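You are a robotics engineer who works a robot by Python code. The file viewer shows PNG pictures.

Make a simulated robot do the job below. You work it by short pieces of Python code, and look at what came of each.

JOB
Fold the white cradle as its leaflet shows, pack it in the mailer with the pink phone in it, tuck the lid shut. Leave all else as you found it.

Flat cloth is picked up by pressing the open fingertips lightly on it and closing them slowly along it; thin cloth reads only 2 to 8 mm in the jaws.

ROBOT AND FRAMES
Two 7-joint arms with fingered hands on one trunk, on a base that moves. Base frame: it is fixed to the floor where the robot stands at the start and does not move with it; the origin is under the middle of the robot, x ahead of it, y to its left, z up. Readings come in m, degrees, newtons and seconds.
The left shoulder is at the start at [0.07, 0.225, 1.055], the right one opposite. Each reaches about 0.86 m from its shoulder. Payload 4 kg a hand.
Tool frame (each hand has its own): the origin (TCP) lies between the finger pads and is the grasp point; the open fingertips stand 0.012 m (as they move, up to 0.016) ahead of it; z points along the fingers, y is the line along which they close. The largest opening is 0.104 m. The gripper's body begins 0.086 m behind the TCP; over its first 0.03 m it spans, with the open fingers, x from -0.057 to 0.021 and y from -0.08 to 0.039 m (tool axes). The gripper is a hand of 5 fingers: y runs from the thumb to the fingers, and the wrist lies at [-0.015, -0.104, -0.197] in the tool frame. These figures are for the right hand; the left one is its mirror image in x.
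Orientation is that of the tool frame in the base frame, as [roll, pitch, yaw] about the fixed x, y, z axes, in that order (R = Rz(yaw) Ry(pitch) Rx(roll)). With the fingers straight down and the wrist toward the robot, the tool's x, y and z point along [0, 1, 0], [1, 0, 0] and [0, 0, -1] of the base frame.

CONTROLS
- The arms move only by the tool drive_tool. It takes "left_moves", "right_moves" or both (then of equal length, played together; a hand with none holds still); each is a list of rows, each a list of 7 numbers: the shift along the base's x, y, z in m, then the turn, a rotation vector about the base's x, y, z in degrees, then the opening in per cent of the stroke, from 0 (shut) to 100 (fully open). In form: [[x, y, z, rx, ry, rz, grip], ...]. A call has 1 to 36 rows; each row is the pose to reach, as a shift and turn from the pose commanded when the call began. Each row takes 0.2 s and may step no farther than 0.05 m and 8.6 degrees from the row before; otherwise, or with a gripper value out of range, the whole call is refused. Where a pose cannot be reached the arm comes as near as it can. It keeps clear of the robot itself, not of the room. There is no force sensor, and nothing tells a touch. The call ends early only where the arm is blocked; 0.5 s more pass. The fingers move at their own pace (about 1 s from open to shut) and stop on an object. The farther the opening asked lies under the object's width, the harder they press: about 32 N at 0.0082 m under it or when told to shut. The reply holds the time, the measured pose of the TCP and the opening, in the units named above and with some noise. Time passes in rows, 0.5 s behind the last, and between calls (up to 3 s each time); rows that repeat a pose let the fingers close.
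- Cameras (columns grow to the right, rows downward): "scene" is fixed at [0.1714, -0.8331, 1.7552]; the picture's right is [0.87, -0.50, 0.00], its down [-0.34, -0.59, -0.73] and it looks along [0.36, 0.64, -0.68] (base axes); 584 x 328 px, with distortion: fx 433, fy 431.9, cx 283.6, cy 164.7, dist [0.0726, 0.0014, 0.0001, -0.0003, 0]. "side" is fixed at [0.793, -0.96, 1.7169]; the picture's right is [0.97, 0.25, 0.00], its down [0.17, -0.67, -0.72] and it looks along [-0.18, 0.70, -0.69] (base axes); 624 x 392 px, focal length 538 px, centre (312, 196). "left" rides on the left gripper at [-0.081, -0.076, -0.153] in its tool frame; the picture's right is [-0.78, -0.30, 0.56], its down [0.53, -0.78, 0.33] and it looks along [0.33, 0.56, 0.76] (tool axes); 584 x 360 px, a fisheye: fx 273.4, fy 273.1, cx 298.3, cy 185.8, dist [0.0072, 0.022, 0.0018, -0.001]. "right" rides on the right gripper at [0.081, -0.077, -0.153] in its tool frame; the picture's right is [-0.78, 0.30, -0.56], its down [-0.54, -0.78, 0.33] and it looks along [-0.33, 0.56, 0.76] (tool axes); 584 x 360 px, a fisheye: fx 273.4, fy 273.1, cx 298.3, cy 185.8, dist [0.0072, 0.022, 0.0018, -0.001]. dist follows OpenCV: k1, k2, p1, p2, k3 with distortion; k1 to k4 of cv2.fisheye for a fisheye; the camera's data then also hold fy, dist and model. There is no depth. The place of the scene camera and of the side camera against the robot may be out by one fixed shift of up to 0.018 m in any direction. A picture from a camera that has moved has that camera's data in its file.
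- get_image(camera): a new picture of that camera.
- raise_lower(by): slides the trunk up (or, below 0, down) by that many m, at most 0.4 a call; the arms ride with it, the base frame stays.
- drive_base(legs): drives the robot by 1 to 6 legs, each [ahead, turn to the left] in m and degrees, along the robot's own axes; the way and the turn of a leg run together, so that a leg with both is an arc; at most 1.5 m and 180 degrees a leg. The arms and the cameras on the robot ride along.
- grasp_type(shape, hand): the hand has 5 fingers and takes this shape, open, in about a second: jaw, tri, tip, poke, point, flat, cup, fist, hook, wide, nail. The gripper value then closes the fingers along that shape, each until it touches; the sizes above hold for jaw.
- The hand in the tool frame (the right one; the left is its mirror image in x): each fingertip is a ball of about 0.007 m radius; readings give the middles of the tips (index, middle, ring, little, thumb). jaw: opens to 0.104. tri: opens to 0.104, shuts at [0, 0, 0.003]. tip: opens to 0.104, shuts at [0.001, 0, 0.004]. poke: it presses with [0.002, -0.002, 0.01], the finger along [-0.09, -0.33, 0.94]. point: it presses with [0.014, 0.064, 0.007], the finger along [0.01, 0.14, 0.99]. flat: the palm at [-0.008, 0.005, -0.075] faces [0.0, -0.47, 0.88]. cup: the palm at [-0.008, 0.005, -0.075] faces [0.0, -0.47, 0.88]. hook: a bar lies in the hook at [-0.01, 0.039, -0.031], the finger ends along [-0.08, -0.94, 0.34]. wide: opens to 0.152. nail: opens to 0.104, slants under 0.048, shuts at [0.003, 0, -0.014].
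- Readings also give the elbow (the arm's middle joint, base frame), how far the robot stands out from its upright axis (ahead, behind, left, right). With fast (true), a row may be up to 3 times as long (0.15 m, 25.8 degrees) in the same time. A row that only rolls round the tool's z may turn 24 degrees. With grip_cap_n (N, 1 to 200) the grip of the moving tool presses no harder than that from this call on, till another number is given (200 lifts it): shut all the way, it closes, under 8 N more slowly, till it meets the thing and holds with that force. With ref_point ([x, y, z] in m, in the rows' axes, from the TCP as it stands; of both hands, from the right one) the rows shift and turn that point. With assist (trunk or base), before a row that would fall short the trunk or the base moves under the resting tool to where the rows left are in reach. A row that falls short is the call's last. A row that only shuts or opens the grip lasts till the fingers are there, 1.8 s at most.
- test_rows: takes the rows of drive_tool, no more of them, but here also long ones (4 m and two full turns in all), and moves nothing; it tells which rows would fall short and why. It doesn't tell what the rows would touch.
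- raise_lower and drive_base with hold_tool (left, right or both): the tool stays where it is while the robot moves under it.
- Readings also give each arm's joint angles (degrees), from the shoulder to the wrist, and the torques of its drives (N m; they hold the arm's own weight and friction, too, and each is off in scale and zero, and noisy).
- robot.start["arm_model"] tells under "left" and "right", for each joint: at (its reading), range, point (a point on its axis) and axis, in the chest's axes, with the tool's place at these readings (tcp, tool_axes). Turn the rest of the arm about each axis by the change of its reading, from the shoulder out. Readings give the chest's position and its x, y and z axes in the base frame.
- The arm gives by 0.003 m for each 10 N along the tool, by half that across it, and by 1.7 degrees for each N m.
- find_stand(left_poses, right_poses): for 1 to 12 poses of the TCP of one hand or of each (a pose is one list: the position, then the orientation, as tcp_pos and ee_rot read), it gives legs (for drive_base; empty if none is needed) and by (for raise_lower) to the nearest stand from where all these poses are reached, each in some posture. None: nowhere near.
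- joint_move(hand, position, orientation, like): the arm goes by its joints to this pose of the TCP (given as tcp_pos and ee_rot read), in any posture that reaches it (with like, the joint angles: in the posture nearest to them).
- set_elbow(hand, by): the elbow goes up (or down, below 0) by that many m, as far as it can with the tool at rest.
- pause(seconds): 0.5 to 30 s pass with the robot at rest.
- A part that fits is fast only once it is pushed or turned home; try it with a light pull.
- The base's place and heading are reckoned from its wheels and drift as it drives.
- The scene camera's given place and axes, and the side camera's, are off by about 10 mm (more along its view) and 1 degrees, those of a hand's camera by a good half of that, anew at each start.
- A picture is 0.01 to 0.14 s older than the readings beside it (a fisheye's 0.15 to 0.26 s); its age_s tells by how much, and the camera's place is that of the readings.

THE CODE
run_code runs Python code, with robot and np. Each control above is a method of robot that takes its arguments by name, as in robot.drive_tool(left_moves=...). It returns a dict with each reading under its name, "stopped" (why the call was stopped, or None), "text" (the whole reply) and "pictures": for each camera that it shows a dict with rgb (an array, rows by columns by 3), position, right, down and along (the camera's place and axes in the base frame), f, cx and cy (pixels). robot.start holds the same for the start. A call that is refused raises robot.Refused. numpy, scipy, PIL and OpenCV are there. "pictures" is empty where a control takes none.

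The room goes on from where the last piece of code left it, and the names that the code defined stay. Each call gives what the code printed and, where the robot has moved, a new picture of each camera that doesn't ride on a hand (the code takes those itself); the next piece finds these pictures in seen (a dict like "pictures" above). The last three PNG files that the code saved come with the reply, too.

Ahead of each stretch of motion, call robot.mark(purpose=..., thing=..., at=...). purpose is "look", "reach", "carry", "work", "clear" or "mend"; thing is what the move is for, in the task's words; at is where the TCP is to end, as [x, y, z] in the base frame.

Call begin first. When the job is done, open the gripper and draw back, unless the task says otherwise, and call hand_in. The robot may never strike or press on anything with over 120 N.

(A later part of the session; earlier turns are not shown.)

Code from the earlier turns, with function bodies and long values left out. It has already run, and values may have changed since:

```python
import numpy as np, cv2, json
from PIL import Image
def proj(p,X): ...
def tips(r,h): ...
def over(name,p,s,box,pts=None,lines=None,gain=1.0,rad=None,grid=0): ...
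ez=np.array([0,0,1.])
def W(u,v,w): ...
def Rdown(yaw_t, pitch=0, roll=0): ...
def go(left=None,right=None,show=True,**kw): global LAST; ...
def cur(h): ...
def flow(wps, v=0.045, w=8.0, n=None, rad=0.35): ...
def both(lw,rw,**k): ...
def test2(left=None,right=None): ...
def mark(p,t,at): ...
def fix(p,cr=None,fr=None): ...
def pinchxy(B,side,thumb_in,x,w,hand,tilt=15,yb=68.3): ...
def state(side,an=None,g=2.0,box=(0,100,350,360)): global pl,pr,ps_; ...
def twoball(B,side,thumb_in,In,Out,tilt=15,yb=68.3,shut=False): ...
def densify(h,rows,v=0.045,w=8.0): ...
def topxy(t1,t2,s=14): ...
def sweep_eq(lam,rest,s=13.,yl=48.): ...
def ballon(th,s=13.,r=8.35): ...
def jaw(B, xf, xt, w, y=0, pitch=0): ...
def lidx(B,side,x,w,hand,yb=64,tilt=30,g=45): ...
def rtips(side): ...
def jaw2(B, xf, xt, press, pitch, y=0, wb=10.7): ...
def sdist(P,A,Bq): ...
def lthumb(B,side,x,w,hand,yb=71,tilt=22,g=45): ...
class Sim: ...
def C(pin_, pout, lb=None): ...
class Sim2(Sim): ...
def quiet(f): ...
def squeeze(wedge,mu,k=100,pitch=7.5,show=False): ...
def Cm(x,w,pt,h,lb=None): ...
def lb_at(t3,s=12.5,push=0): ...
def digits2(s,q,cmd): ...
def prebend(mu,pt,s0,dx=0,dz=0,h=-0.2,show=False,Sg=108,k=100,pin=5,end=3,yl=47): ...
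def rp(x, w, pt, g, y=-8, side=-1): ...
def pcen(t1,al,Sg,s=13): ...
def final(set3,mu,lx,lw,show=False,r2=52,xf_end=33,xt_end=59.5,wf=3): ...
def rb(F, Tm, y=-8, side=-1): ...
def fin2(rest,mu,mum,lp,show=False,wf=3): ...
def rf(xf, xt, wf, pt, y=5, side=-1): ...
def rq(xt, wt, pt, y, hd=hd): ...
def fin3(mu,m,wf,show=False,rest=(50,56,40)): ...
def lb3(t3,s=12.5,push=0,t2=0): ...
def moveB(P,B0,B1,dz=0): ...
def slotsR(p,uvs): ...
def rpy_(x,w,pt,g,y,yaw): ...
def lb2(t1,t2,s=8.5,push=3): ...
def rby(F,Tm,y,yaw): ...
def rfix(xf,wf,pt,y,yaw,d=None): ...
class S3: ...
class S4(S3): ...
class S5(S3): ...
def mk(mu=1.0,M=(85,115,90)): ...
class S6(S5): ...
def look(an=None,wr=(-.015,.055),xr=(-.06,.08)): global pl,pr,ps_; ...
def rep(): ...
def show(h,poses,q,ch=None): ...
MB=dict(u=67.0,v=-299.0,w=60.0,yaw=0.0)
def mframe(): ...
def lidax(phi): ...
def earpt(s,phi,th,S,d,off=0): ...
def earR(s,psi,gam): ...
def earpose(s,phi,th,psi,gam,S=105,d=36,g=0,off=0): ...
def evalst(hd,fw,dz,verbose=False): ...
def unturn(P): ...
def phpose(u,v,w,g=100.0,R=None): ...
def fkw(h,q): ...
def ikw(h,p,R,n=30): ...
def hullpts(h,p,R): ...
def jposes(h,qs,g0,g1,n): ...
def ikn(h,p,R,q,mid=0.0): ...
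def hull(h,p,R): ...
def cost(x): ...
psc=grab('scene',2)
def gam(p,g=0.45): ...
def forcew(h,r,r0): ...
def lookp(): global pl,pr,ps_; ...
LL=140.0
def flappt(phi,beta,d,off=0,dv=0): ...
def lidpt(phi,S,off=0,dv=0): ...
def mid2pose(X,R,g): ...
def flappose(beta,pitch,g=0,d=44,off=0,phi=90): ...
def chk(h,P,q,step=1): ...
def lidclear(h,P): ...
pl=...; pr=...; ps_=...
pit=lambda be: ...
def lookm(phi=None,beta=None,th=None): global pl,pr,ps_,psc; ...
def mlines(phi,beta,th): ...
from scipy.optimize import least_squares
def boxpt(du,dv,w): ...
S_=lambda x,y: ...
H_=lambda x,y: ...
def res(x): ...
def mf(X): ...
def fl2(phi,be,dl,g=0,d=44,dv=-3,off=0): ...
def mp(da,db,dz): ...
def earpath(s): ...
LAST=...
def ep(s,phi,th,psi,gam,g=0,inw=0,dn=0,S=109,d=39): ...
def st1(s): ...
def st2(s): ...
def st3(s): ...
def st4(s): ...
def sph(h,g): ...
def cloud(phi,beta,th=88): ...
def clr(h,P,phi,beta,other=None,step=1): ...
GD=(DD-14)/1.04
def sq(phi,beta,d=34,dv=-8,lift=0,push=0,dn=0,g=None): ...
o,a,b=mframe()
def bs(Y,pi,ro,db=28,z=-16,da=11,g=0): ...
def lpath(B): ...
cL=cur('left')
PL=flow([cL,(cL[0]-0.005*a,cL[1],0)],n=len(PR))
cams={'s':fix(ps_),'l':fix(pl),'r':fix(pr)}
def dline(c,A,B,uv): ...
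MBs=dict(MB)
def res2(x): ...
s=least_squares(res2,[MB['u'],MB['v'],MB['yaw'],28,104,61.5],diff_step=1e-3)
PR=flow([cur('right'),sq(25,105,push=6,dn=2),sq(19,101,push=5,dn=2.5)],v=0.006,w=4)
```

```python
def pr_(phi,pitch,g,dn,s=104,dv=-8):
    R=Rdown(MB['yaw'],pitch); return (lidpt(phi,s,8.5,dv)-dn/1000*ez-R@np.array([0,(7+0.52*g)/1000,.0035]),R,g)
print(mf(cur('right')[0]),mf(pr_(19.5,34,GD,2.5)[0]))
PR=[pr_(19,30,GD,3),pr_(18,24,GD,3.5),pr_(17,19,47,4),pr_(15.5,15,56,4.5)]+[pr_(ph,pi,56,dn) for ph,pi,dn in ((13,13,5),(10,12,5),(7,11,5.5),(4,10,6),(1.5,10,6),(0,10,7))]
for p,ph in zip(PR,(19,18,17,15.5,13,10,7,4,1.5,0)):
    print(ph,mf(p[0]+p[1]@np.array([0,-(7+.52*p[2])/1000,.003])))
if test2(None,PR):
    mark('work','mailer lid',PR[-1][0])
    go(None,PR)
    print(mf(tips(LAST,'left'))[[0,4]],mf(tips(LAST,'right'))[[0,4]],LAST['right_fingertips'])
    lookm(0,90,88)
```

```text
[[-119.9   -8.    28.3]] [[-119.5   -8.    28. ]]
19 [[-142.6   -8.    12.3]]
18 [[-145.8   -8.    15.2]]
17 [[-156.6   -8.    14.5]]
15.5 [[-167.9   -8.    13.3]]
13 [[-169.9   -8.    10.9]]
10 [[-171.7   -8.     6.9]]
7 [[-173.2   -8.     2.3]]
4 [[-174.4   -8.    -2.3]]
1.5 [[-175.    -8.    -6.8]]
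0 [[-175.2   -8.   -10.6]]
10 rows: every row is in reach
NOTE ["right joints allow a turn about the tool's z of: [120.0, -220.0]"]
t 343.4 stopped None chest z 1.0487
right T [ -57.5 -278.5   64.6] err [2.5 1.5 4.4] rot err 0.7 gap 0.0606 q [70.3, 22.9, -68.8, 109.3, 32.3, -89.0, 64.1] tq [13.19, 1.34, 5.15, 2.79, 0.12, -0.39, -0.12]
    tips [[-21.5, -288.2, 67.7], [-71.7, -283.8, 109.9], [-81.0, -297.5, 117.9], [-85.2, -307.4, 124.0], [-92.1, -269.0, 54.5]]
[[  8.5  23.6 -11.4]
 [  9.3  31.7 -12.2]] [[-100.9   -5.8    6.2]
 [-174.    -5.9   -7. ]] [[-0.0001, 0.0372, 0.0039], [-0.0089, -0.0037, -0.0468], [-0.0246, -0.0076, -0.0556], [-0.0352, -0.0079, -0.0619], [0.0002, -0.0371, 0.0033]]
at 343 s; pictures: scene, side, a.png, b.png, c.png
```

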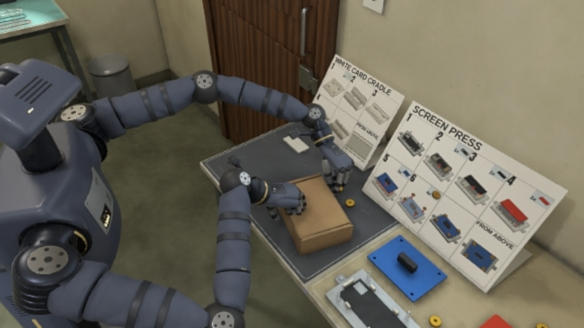

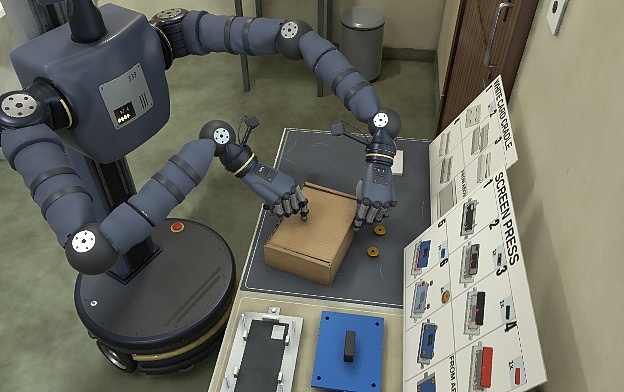

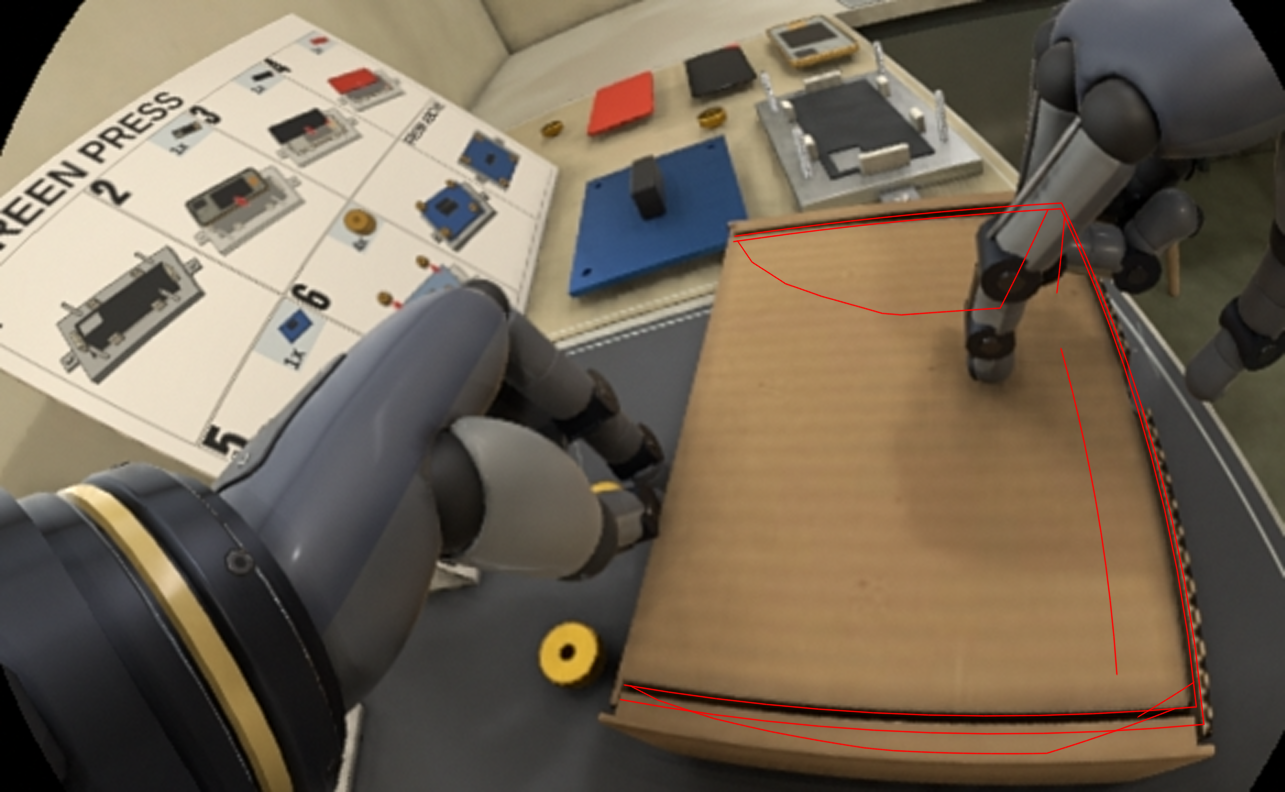

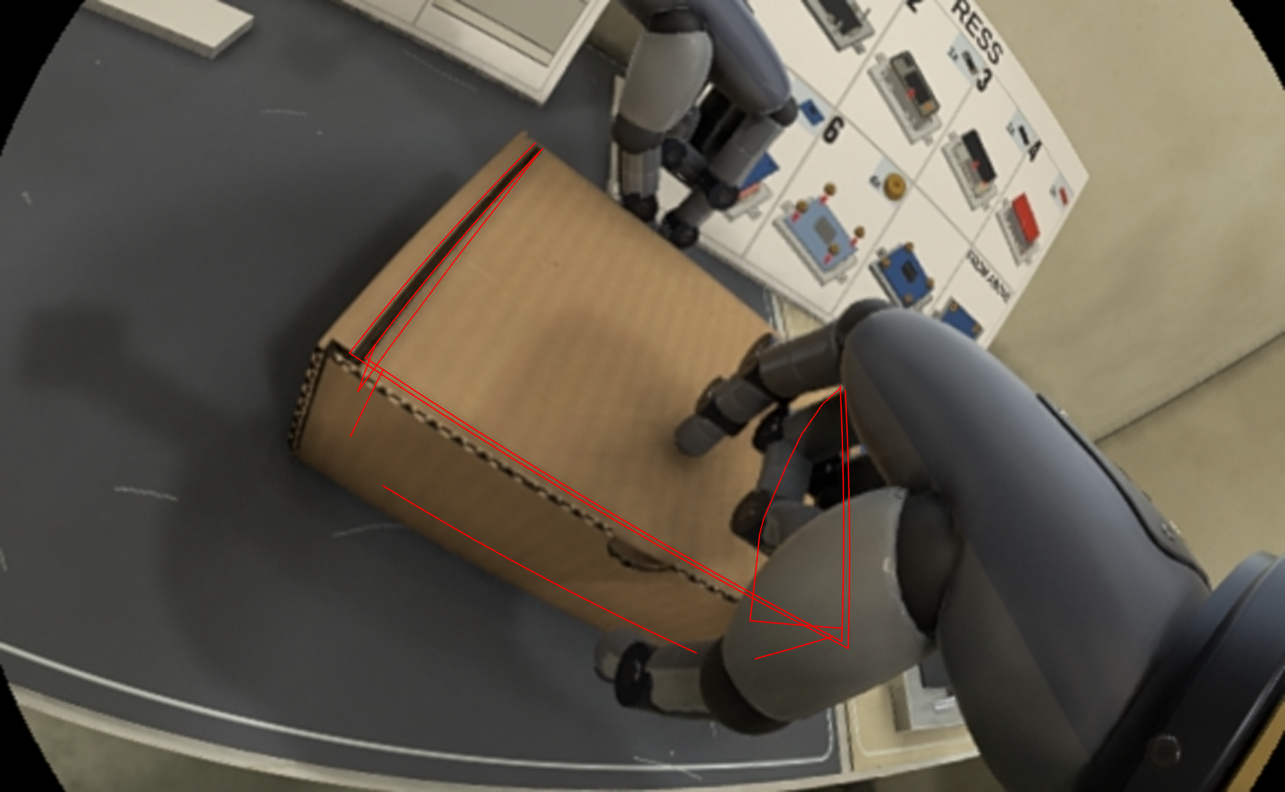

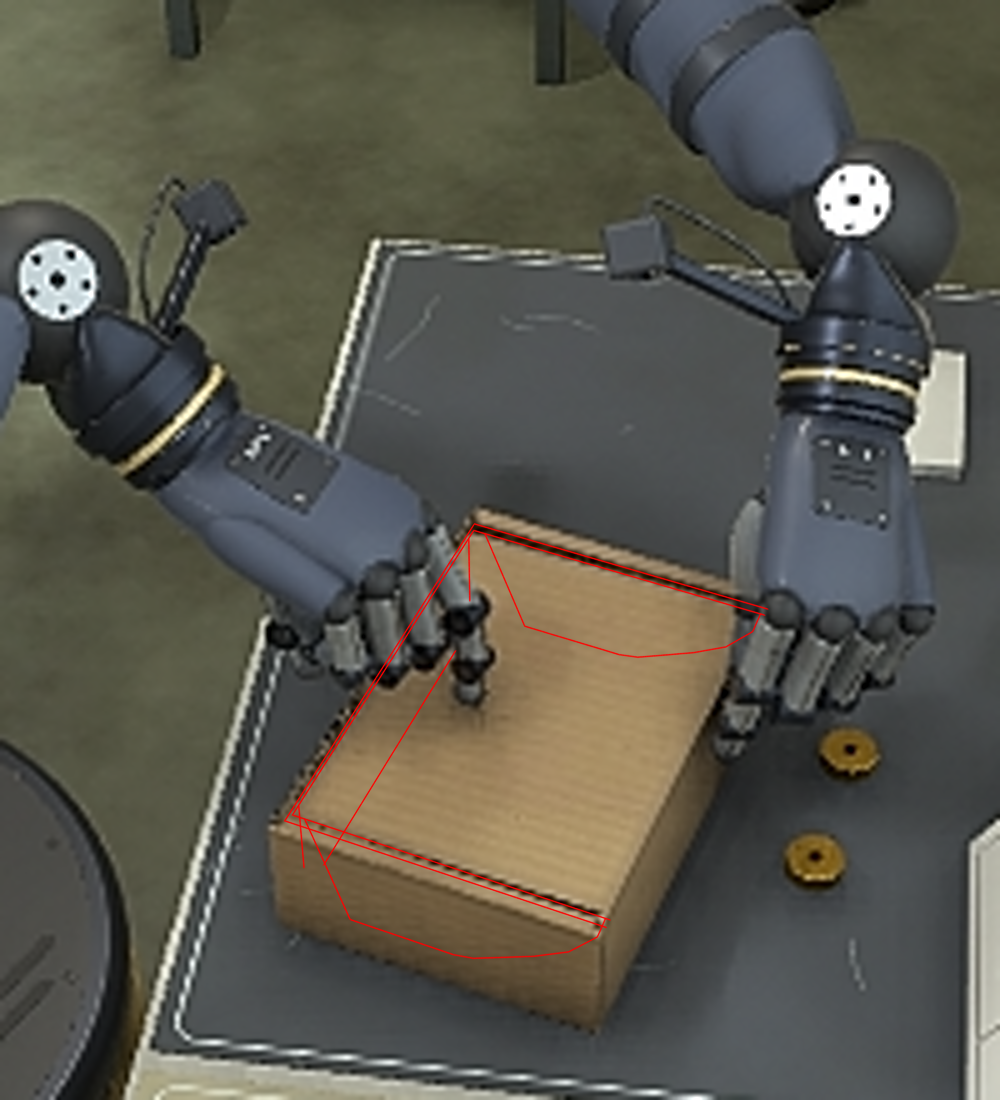

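```python
over('a.png',fix(pr),5,(120,45,380,300),None,gain=1.3)
over('b.png',fix(pl),4,(260,80,584,360),None,gain=1.3)
over('c.png',fix(ps_),8,(250,170,380,295),None)
pl_c,pr_c,ps_c=pl,pr,ps_
```

```text
at 343 s; pictures: a.png, b.png, c.png
```

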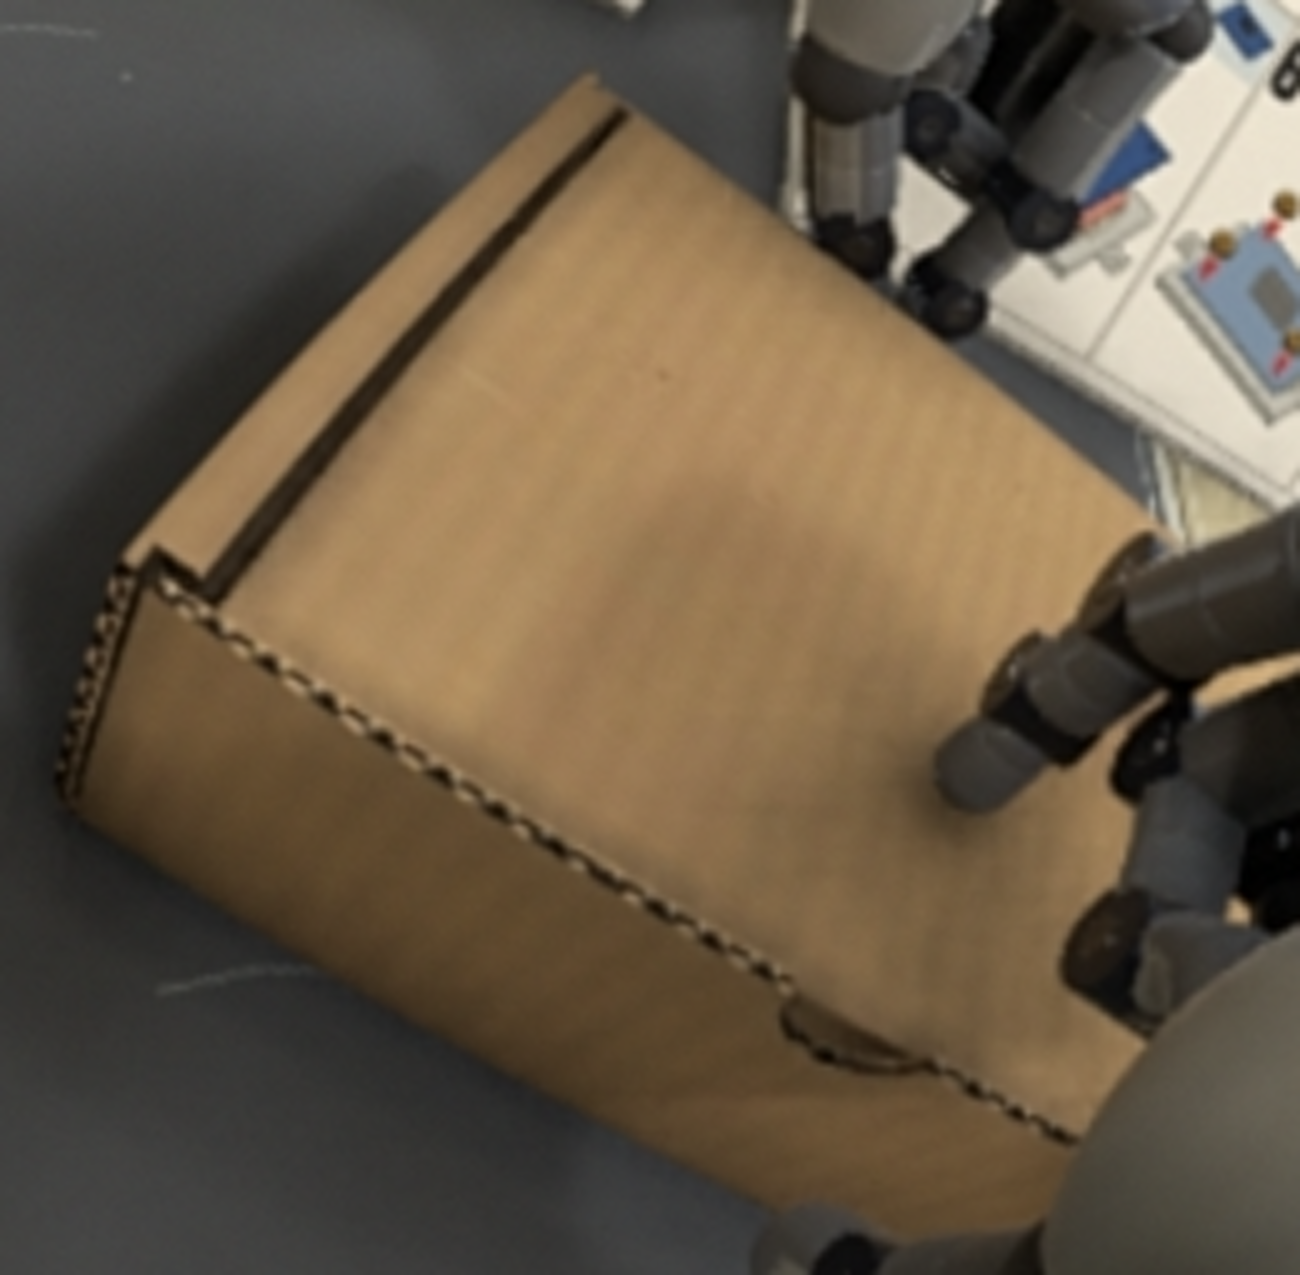

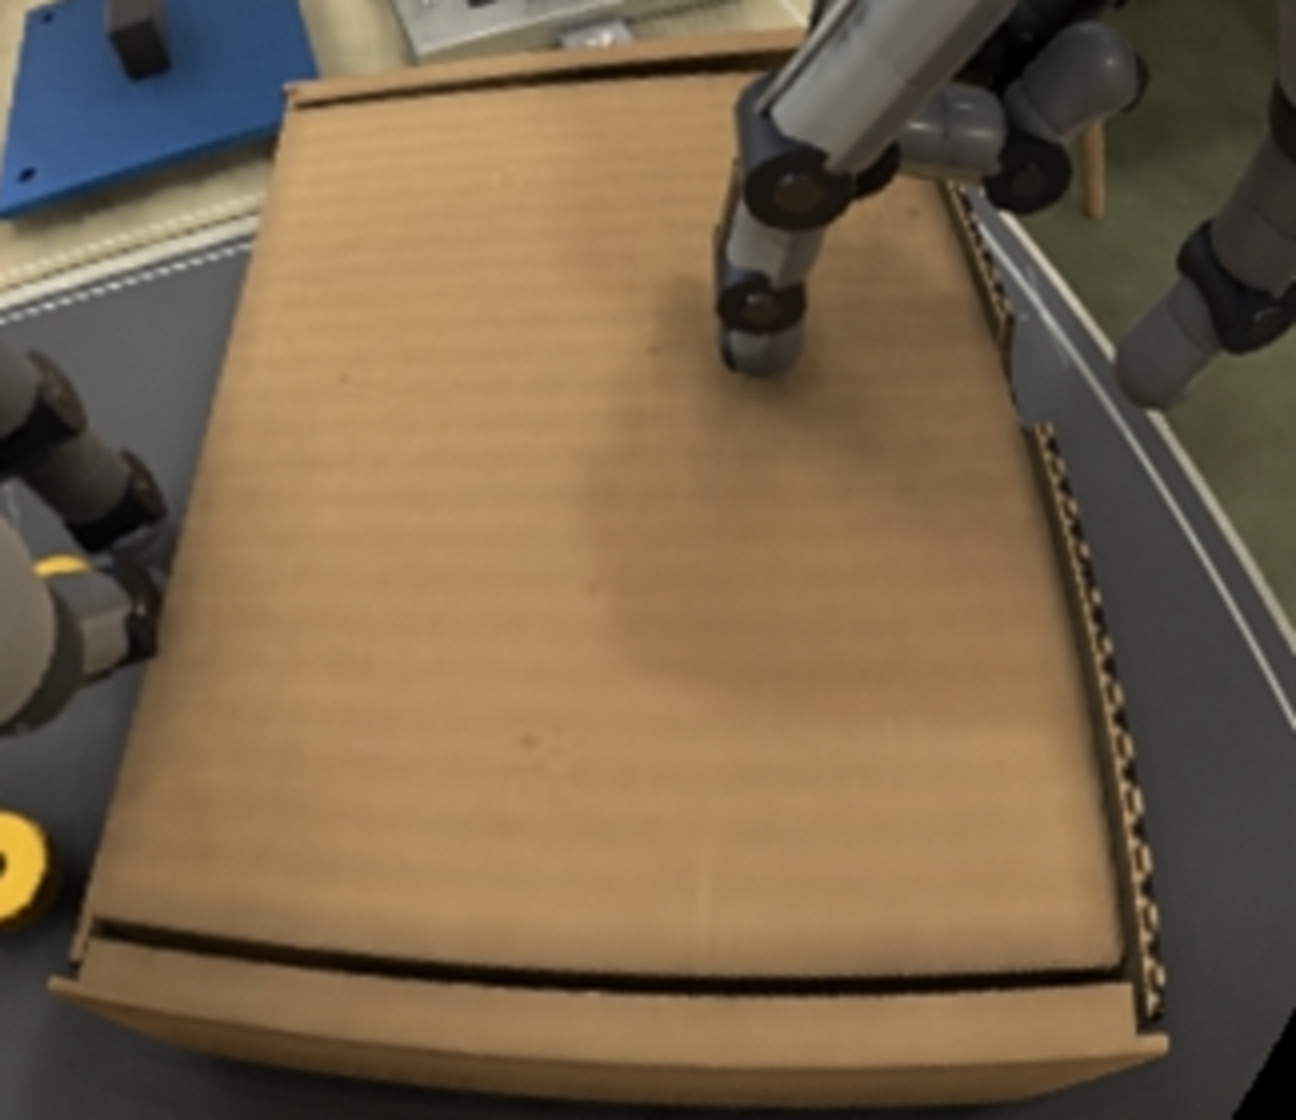

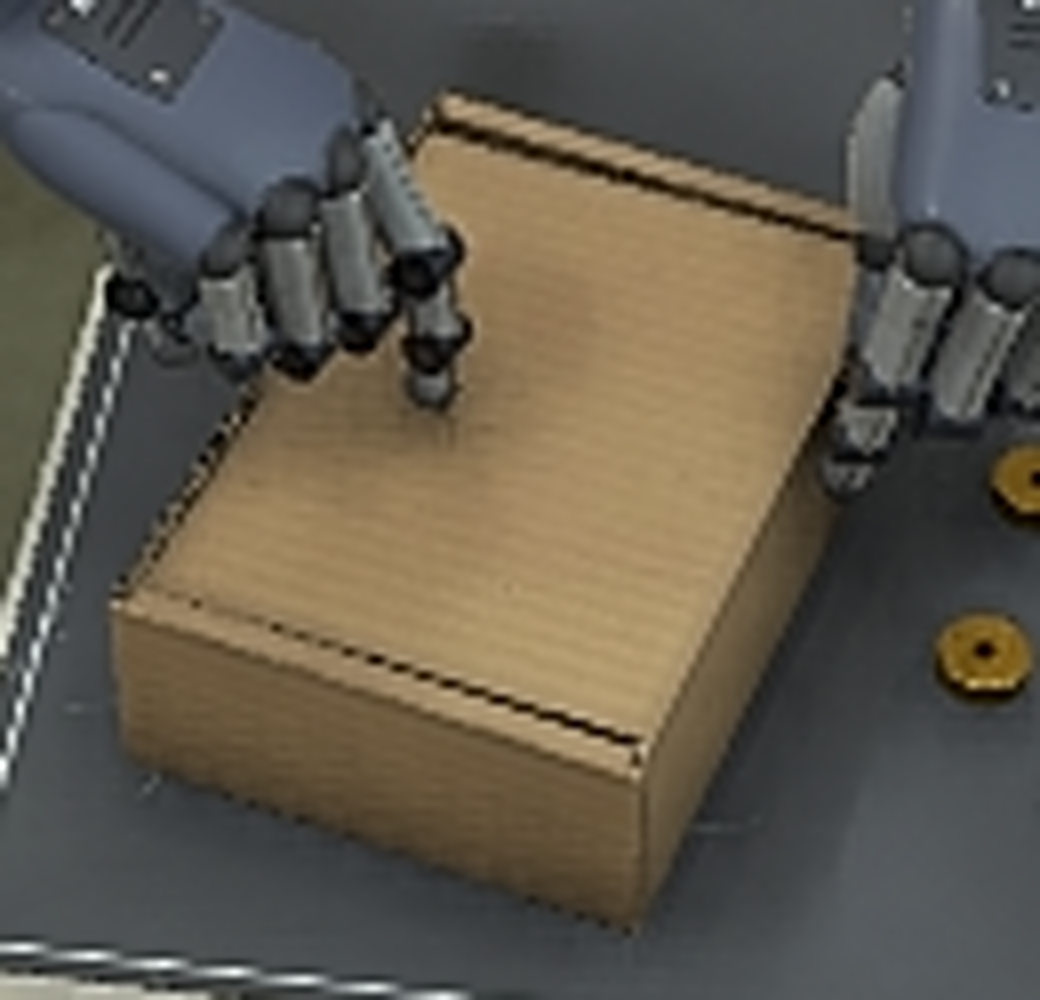

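```python
cR=cur('right')
PR=[(cR[0]+dz*ez+da*a,cR[1],56) for dz,da in ((0.005,0),(0.012,0),(0.026,-0.002),(0.045,-0.008))]
mark('clear','mailer lid',PR[-1][0])
go(None,PR)
lookm()
over('a.png',fix(pr),5,(120,45,380,300),None,gain=1.3)
over('b.png',fix(pl),4,(260,80,584,360),None,gain=1.3)
over('c.png',fix(ps_),8,(250,170,380,295),None)
```

```text
NOTE ["right joints allow a turn about the tool's z of: [120.0, -220.0]"]
t 344.7 stopped None chest z 1.0487
right T [ -68.7 -277.1  105.5] err [-1.   0.7  0.3] rot err 0.2 gap 0.0567 q [73.9, 22.2, -65.3, 110.9, 37.0, -94.3, 63.2] tq [15.94, 0.76, 7.06, 2.4, -0.87, 0.41, -0.09]
    tips [[-33.8, -286.5, 107.2], [-82.4, -282.5, 151.0], [-91.6, -296.2, 159.0], [-95.7, -306.1, 165.2], [-103.4, -267.6, 95.8]]
at 345 s; pictures: scene, side, a.png, b.png, c.png
```

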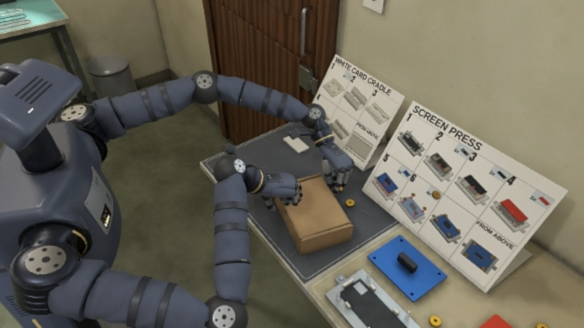

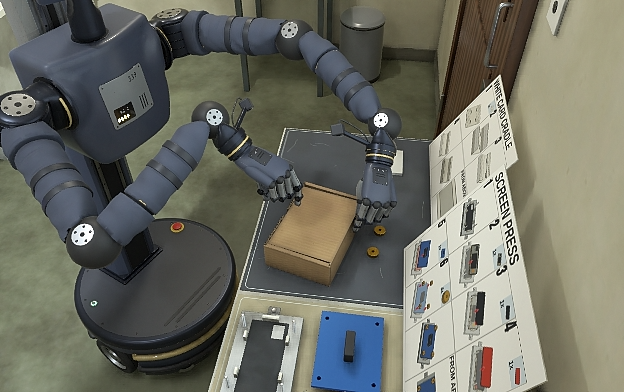

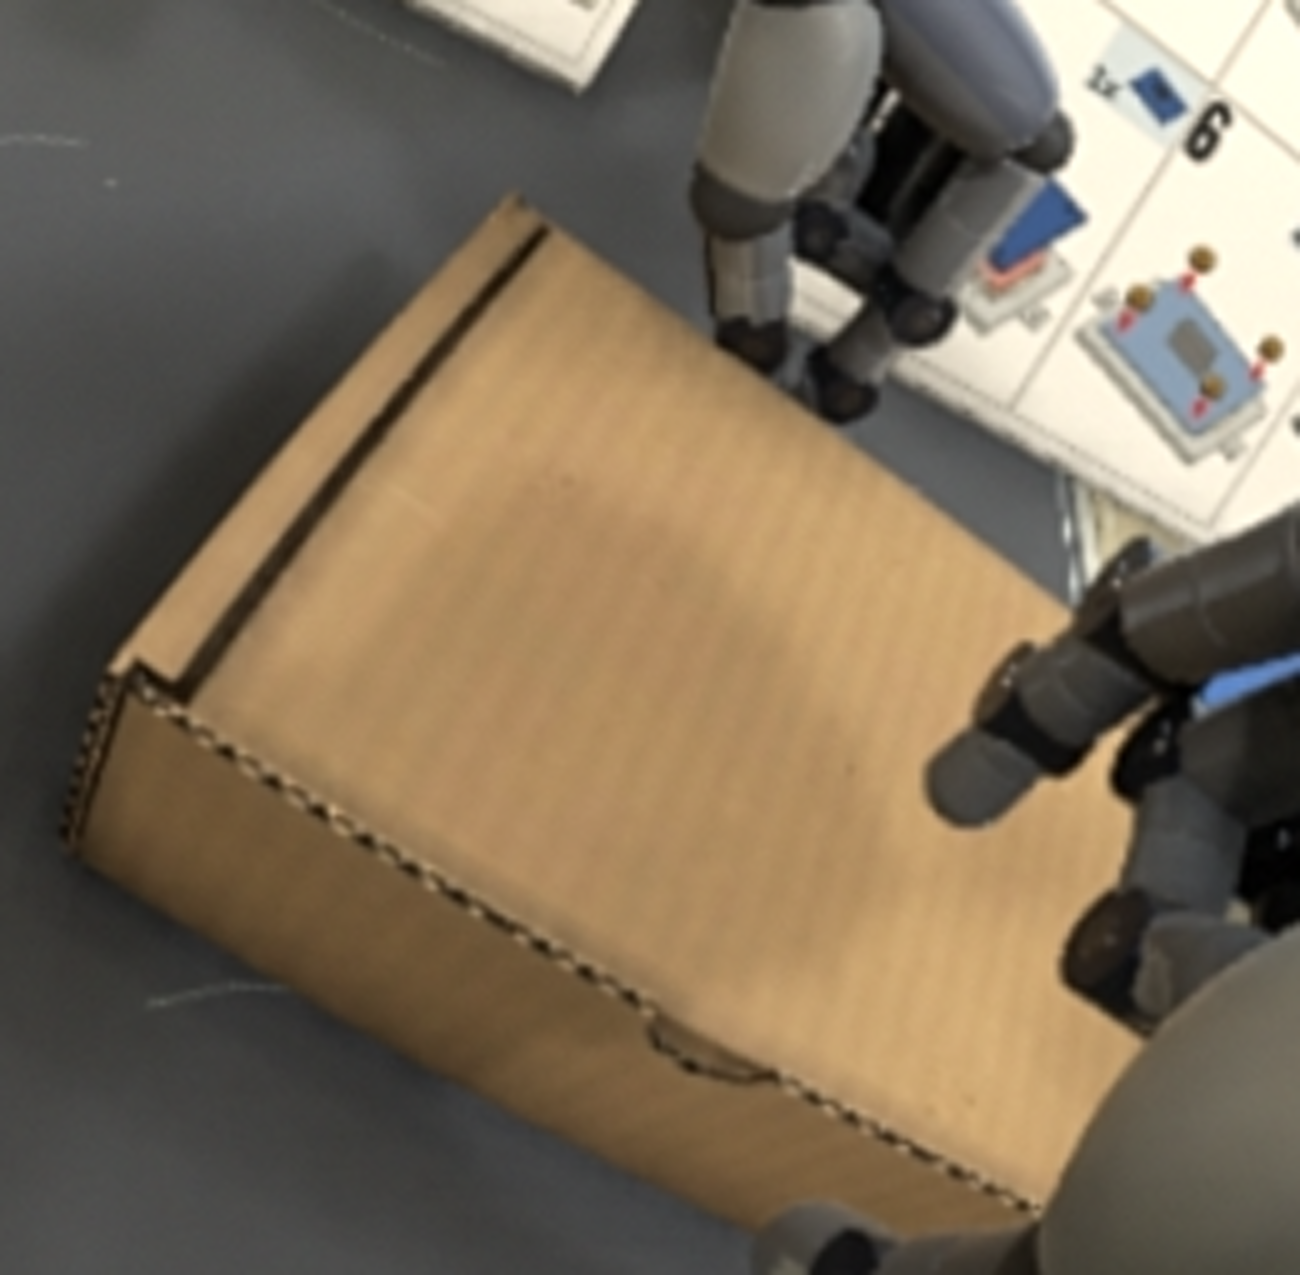

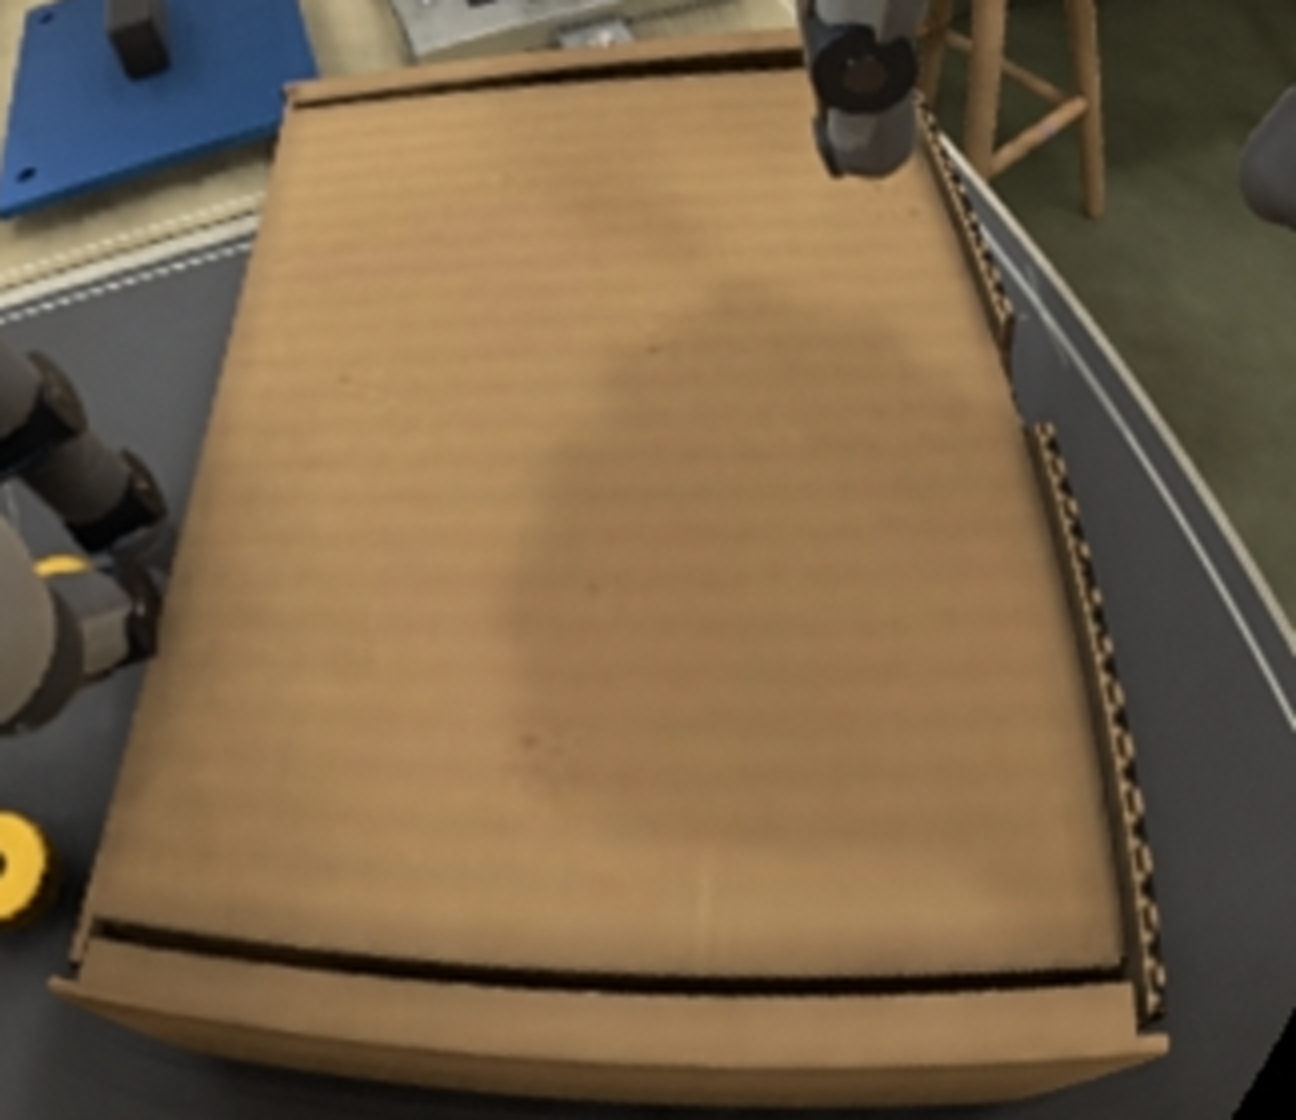

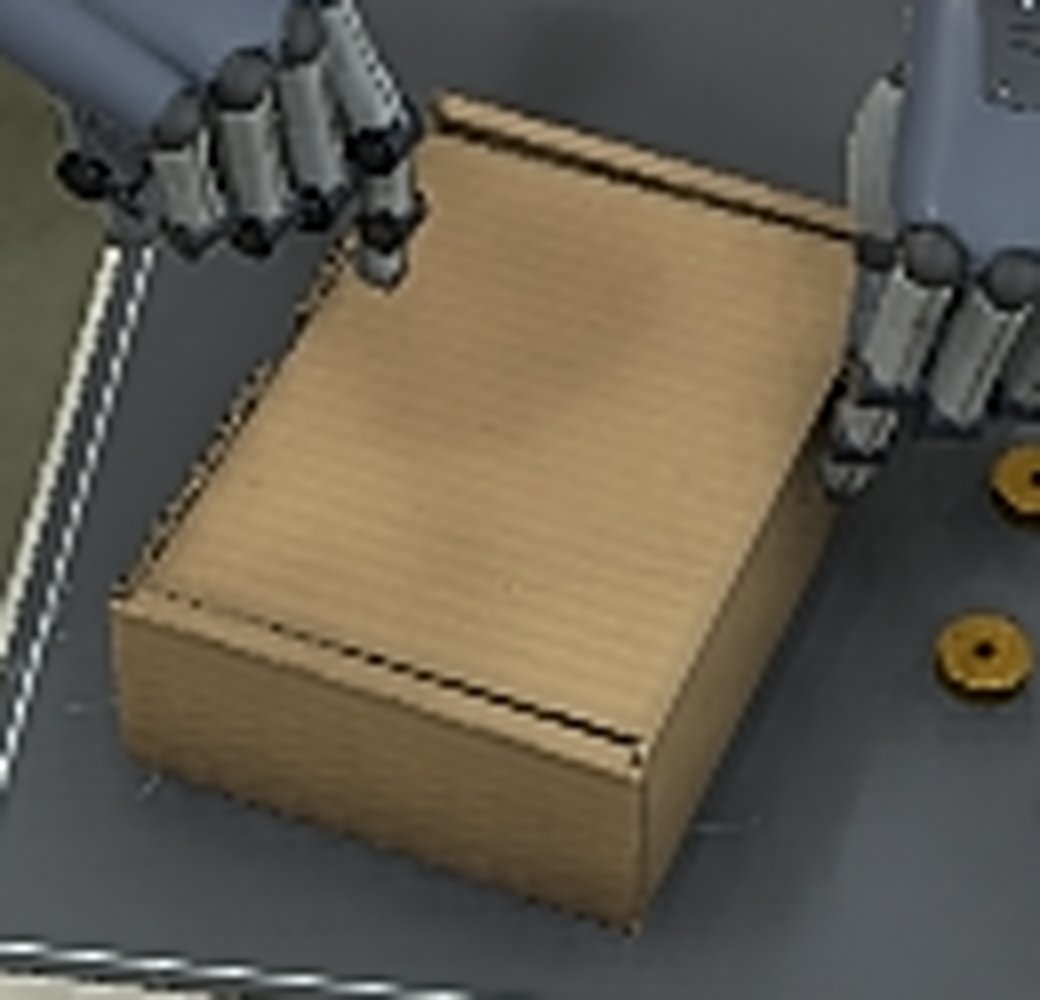

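```python
cL=cur('left'); cR=cur('right')
lw=[cL,(cL[0]+0.010*a+0.02*ez,cL[1],0),(cL[0]+0.005*a+0.08*ez+0.04*b,cL[1],30),(W(10,-90,200),Rdown(-45,30,-8),100)]
rw=[cR,(cR[0]+0.05*ez-0.02*a-0.02*b,cR[1],80),(W(-110,-400,215),Rdown(-10,28),100)]
PL,PR=both(lw,rw,v=0.04,w=7)
PL=[(p,R,0 if i<3 else 100) for i,(p,R,g) in enumerate(PL)]; PR=[(p,R,100) for p,R,g in PR]
clr('left',PL,0,90,other=PR); 
if test2(PL,PR):
    mark('clear','mailer',PR[-1][0])
    go(PL,PR)
    lookm()
    over('c.png',fix(ps_),8,(250,170,380,295),None)
    Image.fromarray(np.vstack([cv2.resize(robot.start['pictures']['side']['rgb'],None,fx=2,fy=2,interpolation=cv2.INTER_CUBIC),cv2.resize(np.clip(ps_['rgb'],0,255).astype(np.uint8),None,fx=2,fy=2,interpolation=cv2.INTER_CUBIC)])).save('a.png')
    Image.fromarray(np.vstack([cv2.resize(robot.start['pictures']['scene']['rgb'],None,fx=2,fy=2,interpolation=cv2.INTER_CUBIC),cv2.resize(np.clip(psc['rgb'],0,255).astype(np.uint8),None,fx=2,fy=2,interpolation=cv2.INTER_CUBIC)])).save('b.png')
```

```text
0 [15.9 29.2  5. ] g 0 clr 4 sph 5 lid hand 93 ((18), (3))
1 [15.8 46.6 35.4] g 0 clr 25 sph 5 lid hand 115 ((2), (1))
2 [11.  66.6 63.1] g 0 clr 51 sph 5 lid hand 128 ((2), (1))
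3 [-5.8 86.3 78.5] g 100 clr 62 sph 5 side hand 134 ((2), (1))
4 [-27.  105.8  89.4] g 100 clr 77 sph 5 side hand 144 ((1), (1))
5 [-48.2 125.3 100.3] g 100 clr 93 sph 5 side hand 164 ((1), (1))
6 [-69.4 144.9 111.2] g 100 clr 109 sph 5 side hand 178 ((18), (18))
7 [-90.7 164.4 122.1] g 100 clr 125 sph 5 front hand 196 ((18), (18))
8 [-111.9  183.9  133. ] g 100 clr 141 sph 5 front hand 218 ((18), (18))
9 [-122.5  193.7  138.5] g 100 clr 150 sph 5 front hand 230 ((18), (18))
10 rows: every row is in reach
NOTE ["left joints allow a turn about the tool's z of: [360.0, -10.0]", "right joints allow a turn about the tool's z of: [110.0, -220.0]", 'stopped in row 9 (left hand): the arm was blocked; the commanded pose is now the measured one']
STOPPED stopped in row 9 (left hand): the arm was blocked; the commanded pose is now the measured one
t 349.3 stopped stopped in row 9 (left hand): the arm was blocked; the commanded pose is now the measured one chest z 1.0507
left T [  42.1 -132.5  181.8] err [ 32.1 -42.5 -18.2] rot err 11.0 gap 0.0936 q [47.0, 8.4, 5.3, 108.4, -137.5, 99.3, 172.7] tq [14.64, 2.82, 0.48, 3.25, 0.55, -0.82, -0.06]
    tips [[71.2, -174.3, 200.5], [42.1, -104.5, 220.4], [52.1, -90.4, 225.3], [61.0, -81.5, 228.5], [10.4, -89.0, 155.4]]
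right T [-103.5 -365.2  198.9] err [  6.5  34.8 -16.1] rot err 5.4 gap 0.0923 q [75.7, 40.6, -54.2, 121.9, 42.7, -85.4, 54.1] tq [15.18, 1.61, 6.83, 1.23, -0.86, 0.46, 0.0]
    tips [[-50.3, -375.4, 218.7], [-126.3, -370.1, 240.6], [-136.2, -384.2, 247.1], [-140.8, -394.1, 252.7], [-156.1, -354.9, 173.9]]
at 353 s; pictures: scene, side, c.png, a.png, b.png
```

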